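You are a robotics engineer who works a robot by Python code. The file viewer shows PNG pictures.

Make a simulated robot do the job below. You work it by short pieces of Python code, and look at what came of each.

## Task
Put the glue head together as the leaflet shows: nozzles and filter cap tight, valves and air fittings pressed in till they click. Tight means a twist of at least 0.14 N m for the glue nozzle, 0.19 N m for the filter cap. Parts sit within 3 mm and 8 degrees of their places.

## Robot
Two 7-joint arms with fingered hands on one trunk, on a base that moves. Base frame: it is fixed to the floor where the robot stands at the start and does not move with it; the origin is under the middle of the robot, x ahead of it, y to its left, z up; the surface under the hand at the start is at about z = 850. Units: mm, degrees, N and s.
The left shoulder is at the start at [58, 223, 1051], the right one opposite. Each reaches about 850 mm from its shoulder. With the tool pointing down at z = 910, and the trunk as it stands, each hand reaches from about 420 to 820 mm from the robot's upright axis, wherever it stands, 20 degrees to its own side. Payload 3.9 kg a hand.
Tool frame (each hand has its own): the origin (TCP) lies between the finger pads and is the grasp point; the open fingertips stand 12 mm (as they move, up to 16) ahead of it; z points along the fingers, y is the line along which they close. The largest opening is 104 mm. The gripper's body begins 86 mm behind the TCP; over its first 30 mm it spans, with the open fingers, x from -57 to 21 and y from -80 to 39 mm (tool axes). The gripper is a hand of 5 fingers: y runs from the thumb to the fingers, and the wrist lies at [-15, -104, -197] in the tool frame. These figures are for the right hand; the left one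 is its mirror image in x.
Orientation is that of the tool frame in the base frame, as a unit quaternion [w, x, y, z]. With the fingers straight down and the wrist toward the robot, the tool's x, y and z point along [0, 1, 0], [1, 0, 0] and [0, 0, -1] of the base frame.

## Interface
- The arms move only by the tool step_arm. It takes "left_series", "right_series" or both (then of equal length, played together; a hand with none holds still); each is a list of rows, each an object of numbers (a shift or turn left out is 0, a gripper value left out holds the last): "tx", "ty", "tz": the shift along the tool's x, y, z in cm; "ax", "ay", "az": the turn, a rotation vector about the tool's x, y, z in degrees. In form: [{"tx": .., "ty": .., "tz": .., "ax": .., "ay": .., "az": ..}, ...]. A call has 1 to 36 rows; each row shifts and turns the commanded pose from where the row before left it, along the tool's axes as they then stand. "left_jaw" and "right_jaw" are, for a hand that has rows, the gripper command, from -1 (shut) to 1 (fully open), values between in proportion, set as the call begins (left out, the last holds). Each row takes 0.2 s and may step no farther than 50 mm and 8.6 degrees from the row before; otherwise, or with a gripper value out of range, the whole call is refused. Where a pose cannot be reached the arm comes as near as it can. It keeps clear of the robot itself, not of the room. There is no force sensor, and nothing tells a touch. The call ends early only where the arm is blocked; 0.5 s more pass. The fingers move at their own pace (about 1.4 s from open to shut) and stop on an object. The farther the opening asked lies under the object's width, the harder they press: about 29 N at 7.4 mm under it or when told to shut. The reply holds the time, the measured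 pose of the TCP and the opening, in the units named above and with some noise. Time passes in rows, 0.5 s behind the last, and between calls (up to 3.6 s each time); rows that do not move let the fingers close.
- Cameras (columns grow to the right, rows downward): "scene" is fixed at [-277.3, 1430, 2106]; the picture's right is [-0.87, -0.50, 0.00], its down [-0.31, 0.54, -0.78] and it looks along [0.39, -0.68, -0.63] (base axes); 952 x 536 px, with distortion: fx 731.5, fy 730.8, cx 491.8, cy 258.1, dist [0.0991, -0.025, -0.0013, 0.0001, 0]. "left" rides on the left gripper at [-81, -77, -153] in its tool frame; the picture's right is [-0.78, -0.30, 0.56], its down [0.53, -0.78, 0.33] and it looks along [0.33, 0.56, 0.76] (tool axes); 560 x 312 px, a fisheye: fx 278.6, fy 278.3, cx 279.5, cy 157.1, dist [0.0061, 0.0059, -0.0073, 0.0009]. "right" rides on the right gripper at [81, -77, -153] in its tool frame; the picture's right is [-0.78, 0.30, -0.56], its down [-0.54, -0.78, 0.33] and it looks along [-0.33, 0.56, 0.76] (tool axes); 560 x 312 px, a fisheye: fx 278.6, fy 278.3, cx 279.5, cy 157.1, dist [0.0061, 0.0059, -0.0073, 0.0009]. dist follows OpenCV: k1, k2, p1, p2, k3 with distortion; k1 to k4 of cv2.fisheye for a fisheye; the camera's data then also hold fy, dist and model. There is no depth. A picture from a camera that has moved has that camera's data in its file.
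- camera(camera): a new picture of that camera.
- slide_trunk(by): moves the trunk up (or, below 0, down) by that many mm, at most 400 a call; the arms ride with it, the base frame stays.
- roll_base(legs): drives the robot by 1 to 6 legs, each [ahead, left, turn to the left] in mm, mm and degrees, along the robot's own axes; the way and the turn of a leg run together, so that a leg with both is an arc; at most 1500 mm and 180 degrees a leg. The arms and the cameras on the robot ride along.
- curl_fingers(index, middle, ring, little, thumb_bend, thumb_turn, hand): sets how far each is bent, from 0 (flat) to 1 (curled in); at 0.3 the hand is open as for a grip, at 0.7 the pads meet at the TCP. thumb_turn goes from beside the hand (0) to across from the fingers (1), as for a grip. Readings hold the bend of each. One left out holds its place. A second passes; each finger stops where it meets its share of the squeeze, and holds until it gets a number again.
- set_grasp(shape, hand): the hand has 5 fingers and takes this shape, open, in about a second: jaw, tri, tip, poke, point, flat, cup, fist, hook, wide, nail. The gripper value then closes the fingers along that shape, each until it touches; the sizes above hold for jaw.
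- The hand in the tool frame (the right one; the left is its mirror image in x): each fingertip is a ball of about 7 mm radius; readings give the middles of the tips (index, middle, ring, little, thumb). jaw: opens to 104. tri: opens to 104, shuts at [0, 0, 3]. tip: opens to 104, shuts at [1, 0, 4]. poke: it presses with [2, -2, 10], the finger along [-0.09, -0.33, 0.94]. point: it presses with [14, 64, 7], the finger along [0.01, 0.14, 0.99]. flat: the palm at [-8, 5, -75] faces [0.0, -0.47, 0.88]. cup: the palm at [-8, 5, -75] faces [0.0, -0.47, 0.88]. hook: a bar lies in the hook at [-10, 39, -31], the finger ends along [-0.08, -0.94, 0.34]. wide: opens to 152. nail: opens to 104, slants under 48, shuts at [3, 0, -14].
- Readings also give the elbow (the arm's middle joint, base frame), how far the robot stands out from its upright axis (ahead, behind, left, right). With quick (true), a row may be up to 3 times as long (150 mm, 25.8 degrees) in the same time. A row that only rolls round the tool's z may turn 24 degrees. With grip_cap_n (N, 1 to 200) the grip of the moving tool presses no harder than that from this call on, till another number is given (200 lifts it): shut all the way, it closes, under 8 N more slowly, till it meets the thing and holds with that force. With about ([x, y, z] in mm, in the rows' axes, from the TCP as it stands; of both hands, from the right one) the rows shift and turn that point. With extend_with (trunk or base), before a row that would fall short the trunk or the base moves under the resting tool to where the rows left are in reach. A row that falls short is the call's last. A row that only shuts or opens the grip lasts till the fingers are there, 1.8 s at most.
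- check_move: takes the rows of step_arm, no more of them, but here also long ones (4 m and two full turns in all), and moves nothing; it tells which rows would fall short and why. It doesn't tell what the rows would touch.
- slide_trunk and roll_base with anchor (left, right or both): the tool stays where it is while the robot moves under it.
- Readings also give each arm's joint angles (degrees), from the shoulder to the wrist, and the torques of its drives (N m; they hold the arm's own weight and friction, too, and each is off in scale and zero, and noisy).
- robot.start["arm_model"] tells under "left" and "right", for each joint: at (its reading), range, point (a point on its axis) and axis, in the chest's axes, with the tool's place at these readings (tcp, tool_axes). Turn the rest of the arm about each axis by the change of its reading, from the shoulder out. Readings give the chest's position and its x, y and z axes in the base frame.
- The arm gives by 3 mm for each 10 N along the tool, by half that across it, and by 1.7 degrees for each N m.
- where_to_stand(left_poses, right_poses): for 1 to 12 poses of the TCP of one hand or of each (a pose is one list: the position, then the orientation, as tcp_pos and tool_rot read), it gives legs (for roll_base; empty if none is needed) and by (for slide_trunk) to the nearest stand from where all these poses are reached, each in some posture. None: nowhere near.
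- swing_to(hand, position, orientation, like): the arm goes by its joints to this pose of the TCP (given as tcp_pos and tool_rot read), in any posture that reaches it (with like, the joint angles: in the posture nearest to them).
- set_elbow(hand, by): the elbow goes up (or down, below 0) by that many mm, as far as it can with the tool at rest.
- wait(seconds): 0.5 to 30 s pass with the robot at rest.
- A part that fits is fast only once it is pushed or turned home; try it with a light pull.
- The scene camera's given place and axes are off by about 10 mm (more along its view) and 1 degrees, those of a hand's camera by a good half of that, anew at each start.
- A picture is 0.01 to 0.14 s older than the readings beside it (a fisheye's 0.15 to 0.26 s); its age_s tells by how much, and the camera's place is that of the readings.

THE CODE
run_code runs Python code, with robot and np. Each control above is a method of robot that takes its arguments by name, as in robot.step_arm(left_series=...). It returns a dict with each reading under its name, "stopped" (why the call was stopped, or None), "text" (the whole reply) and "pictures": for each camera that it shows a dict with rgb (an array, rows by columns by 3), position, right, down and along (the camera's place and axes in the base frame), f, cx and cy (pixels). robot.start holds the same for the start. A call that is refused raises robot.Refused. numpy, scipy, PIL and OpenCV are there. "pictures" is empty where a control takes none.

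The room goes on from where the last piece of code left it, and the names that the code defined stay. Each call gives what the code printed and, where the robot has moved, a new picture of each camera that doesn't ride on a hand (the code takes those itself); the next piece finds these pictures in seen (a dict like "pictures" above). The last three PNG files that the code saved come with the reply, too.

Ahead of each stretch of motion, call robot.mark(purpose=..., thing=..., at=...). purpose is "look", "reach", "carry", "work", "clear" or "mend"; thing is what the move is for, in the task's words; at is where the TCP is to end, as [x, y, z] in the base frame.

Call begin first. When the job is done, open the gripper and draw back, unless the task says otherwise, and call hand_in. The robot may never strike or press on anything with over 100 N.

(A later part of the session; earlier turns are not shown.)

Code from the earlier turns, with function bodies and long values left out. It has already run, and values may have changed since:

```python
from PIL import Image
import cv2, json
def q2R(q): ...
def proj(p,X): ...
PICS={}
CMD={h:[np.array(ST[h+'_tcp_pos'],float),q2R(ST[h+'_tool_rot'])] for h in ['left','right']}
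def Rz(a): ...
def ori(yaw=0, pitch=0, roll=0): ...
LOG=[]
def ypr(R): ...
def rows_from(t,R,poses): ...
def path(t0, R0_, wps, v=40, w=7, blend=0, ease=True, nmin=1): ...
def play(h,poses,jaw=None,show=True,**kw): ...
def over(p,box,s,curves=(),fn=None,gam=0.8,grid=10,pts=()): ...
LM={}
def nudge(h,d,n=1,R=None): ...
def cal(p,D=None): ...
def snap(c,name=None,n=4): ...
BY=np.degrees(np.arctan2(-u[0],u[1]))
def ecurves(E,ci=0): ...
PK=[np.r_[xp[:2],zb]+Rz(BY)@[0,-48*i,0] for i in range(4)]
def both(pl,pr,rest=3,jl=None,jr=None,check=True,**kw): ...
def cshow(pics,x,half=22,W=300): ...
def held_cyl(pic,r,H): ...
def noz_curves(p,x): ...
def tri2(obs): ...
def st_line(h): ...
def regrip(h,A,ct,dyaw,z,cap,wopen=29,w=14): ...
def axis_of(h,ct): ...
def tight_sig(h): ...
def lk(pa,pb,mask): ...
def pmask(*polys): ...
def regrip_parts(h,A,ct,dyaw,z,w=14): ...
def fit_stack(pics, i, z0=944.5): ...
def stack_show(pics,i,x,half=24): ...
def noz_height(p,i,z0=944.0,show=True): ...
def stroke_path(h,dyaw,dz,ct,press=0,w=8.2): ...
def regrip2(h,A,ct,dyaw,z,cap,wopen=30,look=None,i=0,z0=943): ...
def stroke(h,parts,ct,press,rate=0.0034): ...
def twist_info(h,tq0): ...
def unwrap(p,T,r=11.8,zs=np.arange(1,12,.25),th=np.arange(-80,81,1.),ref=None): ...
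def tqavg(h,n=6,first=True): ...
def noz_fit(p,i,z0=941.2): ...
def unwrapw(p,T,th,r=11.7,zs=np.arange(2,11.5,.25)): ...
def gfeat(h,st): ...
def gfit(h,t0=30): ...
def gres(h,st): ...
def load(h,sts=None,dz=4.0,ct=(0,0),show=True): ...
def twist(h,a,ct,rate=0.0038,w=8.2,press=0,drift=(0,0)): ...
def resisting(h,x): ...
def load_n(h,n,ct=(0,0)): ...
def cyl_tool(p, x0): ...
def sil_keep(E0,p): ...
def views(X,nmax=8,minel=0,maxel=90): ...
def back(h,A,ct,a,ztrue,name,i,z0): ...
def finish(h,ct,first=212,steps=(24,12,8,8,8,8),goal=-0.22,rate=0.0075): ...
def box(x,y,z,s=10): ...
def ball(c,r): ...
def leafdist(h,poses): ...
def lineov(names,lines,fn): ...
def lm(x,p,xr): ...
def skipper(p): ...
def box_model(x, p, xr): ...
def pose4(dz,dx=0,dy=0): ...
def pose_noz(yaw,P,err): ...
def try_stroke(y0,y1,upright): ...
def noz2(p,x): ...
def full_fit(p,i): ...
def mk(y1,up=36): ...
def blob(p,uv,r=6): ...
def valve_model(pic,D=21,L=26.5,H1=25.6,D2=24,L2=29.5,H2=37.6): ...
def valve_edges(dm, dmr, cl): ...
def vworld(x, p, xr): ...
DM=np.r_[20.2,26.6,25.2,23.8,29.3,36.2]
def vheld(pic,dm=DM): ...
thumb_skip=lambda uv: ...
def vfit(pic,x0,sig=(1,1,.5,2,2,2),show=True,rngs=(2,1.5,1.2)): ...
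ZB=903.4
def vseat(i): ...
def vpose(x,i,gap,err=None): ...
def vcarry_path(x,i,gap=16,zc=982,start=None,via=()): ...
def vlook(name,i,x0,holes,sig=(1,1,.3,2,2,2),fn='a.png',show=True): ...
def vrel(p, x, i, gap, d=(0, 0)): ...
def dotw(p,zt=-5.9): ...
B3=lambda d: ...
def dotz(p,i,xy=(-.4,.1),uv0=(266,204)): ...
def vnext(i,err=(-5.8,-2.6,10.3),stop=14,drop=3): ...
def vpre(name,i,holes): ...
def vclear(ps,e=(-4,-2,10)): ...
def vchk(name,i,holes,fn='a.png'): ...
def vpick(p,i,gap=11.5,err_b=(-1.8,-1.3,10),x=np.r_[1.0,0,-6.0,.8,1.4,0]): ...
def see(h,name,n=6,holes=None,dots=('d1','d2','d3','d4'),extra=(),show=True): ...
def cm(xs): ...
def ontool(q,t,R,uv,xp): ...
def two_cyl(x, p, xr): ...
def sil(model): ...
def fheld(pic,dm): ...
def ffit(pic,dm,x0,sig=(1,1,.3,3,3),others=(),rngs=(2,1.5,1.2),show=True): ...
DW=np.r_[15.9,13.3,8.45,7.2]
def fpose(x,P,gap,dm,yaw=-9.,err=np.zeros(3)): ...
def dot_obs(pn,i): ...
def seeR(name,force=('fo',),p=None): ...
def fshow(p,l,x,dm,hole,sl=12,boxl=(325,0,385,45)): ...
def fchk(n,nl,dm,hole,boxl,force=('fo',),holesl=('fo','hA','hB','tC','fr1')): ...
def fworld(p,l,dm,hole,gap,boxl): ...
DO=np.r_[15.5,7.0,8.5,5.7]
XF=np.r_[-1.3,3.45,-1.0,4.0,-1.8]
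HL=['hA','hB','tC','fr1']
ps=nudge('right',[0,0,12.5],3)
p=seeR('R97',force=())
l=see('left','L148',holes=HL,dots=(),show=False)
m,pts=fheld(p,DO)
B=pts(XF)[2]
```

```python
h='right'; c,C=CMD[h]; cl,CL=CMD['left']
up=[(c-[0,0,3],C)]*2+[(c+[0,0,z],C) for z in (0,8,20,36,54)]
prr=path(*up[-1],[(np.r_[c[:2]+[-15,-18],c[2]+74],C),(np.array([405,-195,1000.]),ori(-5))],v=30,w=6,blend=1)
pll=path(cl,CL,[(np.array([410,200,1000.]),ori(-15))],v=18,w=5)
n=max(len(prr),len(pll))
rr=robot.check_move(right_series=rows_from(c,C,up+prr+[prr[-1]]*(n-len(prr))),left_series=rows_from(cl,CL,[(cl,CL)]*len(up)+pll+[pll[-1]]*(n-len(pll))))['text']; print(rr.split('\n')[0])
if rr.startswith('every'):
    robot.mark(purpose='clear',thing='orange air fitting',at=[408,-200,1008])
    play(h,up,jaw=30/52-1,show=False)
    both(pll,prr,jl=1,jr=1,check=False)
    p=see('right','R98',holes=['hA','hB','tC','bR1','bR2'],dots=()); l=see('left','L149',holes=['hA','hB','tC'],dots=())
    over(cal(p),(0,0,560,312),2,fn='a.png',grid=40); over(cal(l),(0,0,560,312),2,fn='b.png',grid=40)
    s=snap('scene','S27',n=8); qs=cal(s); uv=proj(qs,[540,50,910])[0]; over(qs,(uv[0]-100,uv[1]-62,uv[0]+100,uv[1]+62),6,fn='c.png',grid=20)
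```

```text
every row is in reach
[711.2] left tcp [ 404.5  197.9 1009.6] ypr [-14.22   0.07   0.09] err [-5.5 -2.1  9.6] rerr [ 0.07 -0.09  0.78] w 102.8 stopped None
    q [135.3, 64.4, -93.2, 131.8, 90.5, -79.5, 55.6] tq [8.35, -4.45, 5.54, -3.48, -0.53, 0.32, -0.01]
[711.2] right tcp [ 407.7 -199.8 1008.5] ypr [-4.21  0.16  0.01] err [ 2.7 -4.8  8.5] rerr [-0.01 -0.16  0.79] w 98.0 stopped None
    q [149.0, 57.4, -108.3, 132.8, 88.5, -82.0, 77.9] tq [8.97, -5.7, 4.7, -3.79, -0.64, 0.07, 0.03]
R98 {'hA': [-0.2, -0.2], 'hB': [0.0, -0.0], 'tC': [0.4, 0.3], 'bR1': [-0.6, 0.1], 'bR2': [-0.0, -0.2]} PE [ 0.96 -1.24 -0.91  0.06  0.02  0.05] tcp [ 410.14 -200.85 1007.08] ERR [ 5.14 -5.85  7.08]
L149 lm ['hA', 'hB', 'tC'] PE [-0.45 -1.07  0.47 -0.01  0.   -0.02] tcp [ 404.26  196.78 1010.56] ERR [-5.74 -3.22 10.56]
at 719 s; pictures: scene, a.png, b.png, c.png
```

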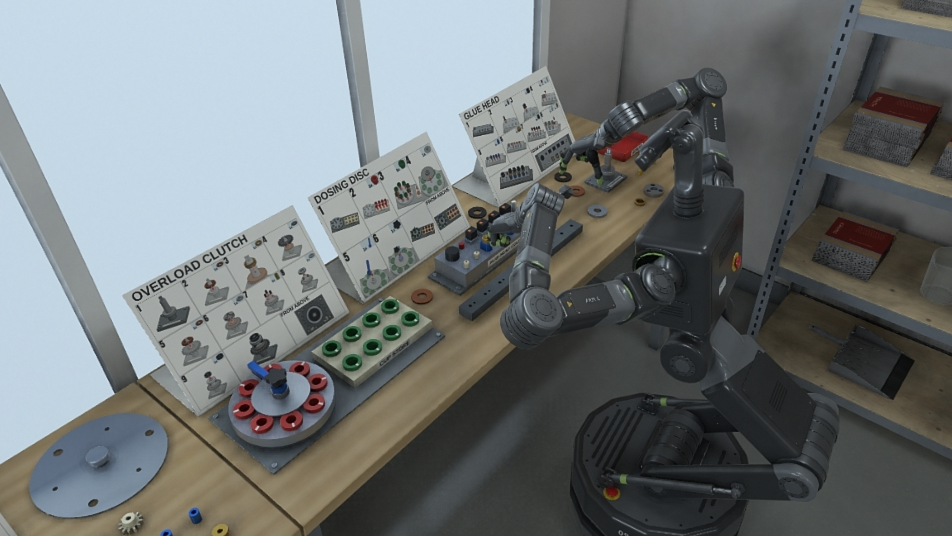

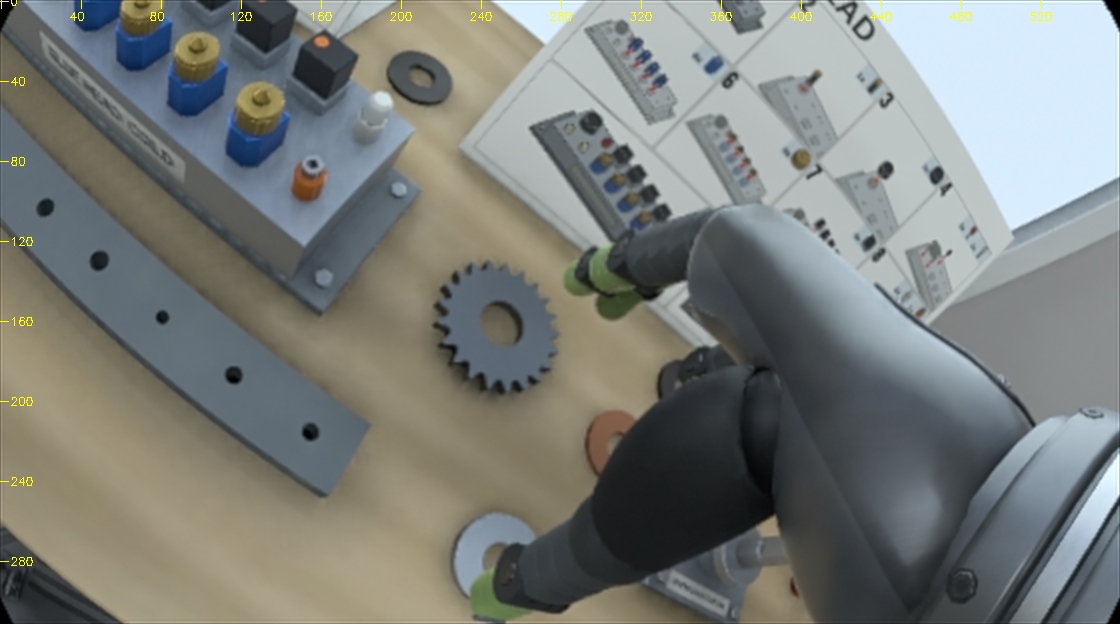

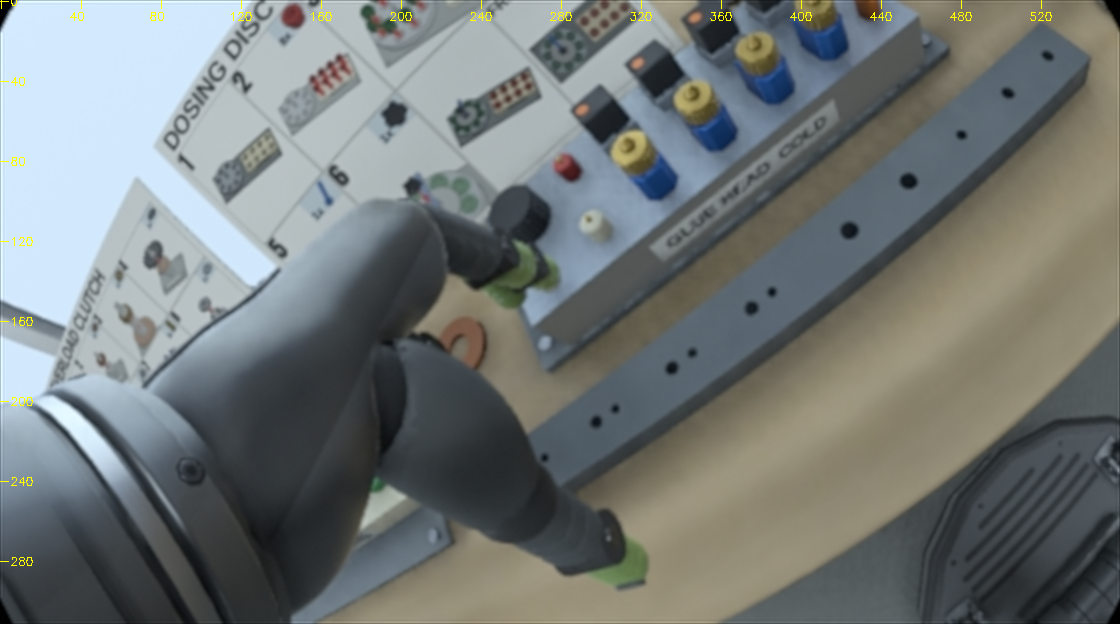

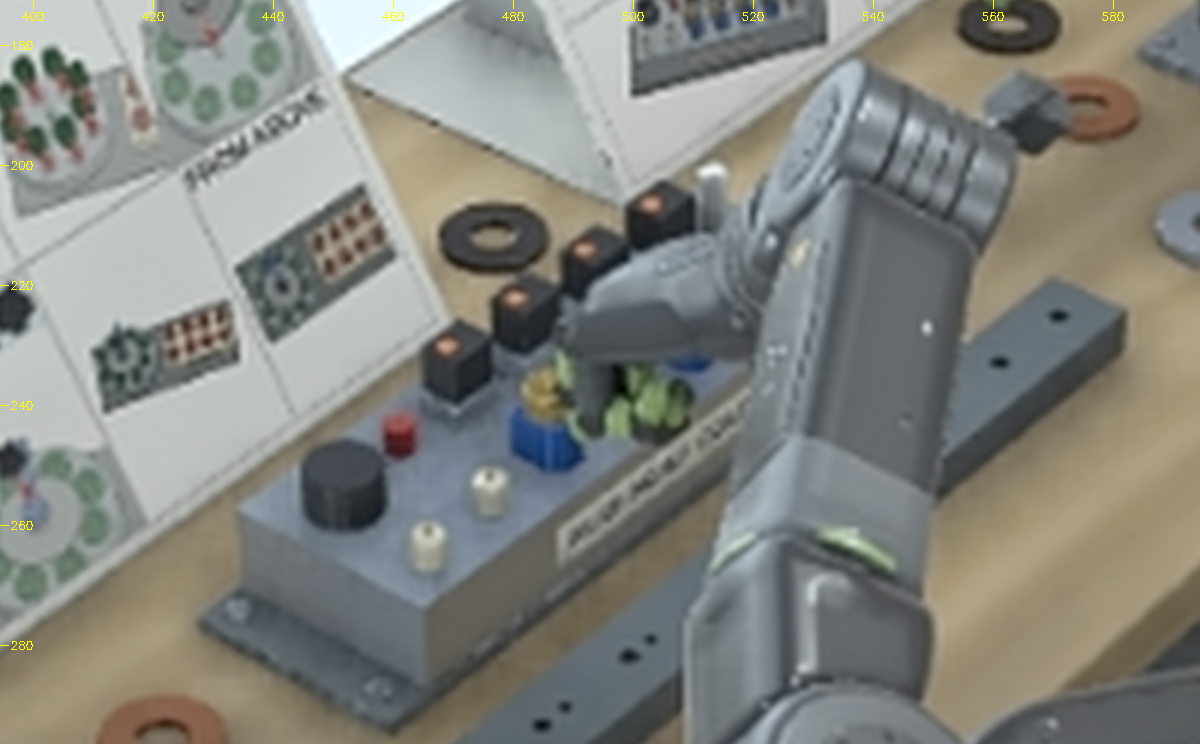

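```python
def seatx(hole,dm): P=LM[hole]; return np.r_[P[:2],ZB,ZB+dm[0],ZB+dm[0]+dm[1],dm[2],dm[3]]
xs=[seatx('fw',DW),seatx('fo',DO)]
def allcur(q):
    c=sum([ecurves(two_cyl(x,q,x),1) for x in xs],[])
    for i in range(4):
        x=np.r_[vseat(i)[:2]-B3([0,.4,0])[:2],ZB+DM[5],BY,DM]; c+=ecurves(vworld(x,q,x))
    return c
q=cal(PICS['R98']); a=over(q,(95,0,215,110),8,curves=allcur(q))
Image.fromarray(a).save('a.png')
q=cal(PICS['L149']); b=over(q,(235,0,445,130),5,curves=allcur(q)); Image.fromarray(b).save('b.png')
# nozzle cone tips, two views
for i in range(4):
    try: print('nozzle',i+1,noz_height(PICS['R94'],i,941))
    except Exception as e: print(i,'n/a',e)
s0=robot.start['pictures']['scene']['rgb'].astype(float); s1=PICS['S27']['rgb'].astype(float)
d=np.abs(cv2.GaussianBlur(s0,(0,0),1)*s1.mean()/s0.mean()-cv2.GaussianBlur(s1,(0,0),1)).max(2)
im=s1.copy(); im[d>35]=im[d>35]*.4+np.array([150,0,150]); Image.fromarray(np.vstack([s0[50:400,100:760],im[50:400,100:760]]).clip(0,255).astype(np.uint8)).resize((1056,1120)).save('c.png')
```

```text
R94 yaw -9 module [-0.48 -0.94] -9.4 67 nozzle top, side [941.62  -0.03] 45
nozzle 1 [941.62  -0.03]
R94 yaw -9 module [-0.66 -0.61] -10.4 63 nozzle top, side [941.53   0.23] 50
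nozzle 2 [941.53   0.23]
R94 yaw -9 module [-0.72 -0.37] -11.2 50 nozzle top, side [942.15  -0.09] 44
nozzle 3 [942.15  -0.09]
R94 yaw -9 module [-0.75  0.07] -7.4 86 nozzle top, side [941.45  -0.23] 48
nozzle 4 [941.45  -0.23]
at 719 s; pictures: a.png, b.png, c.png
```

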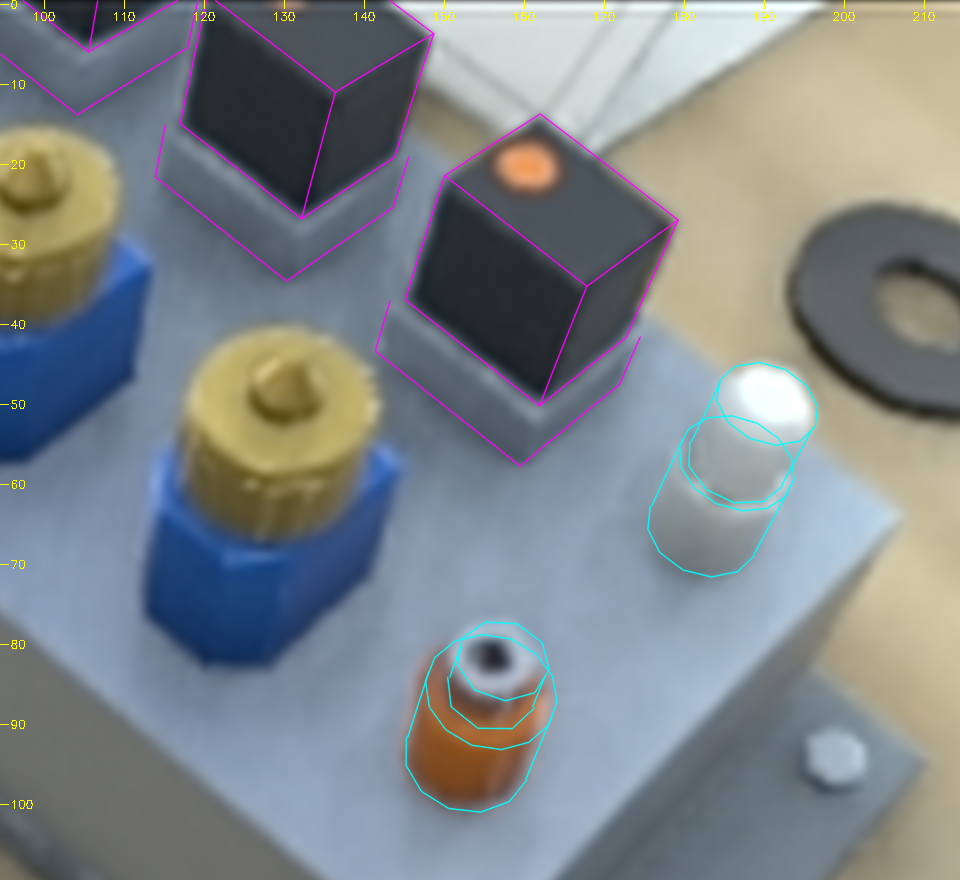

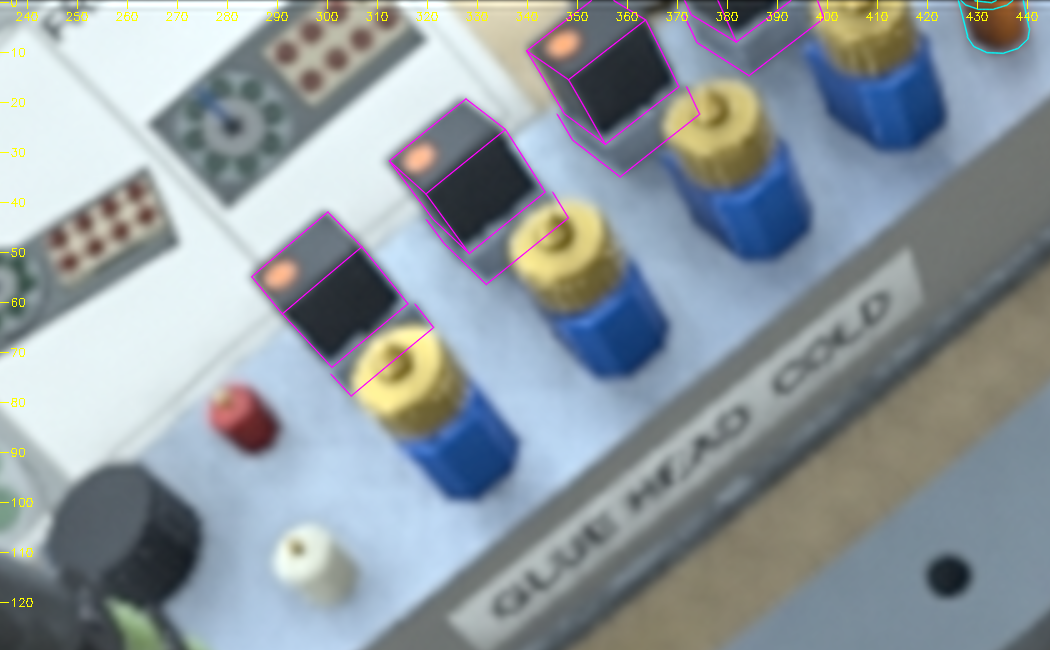

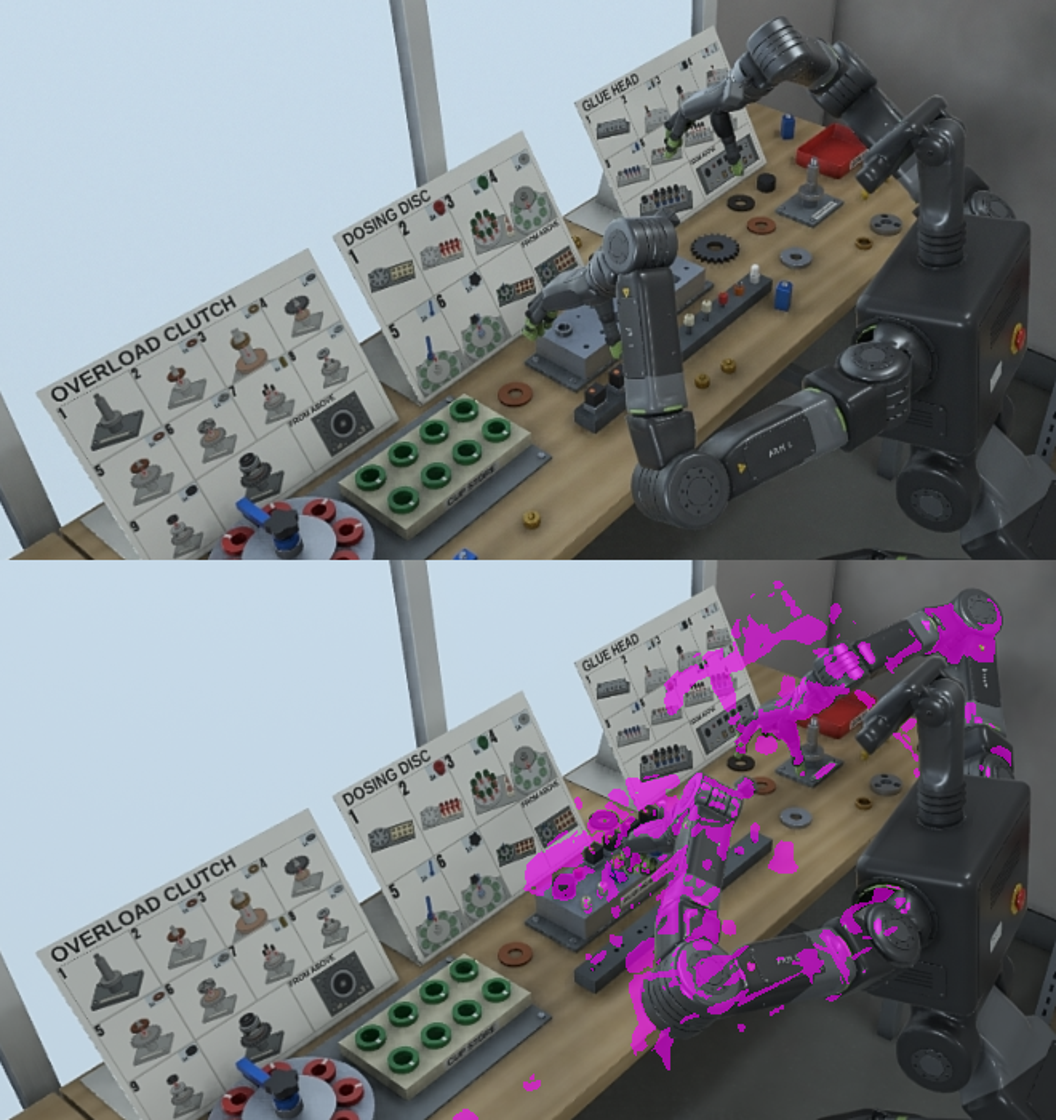

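Request:
hand_in()

```text
Handed in.
```

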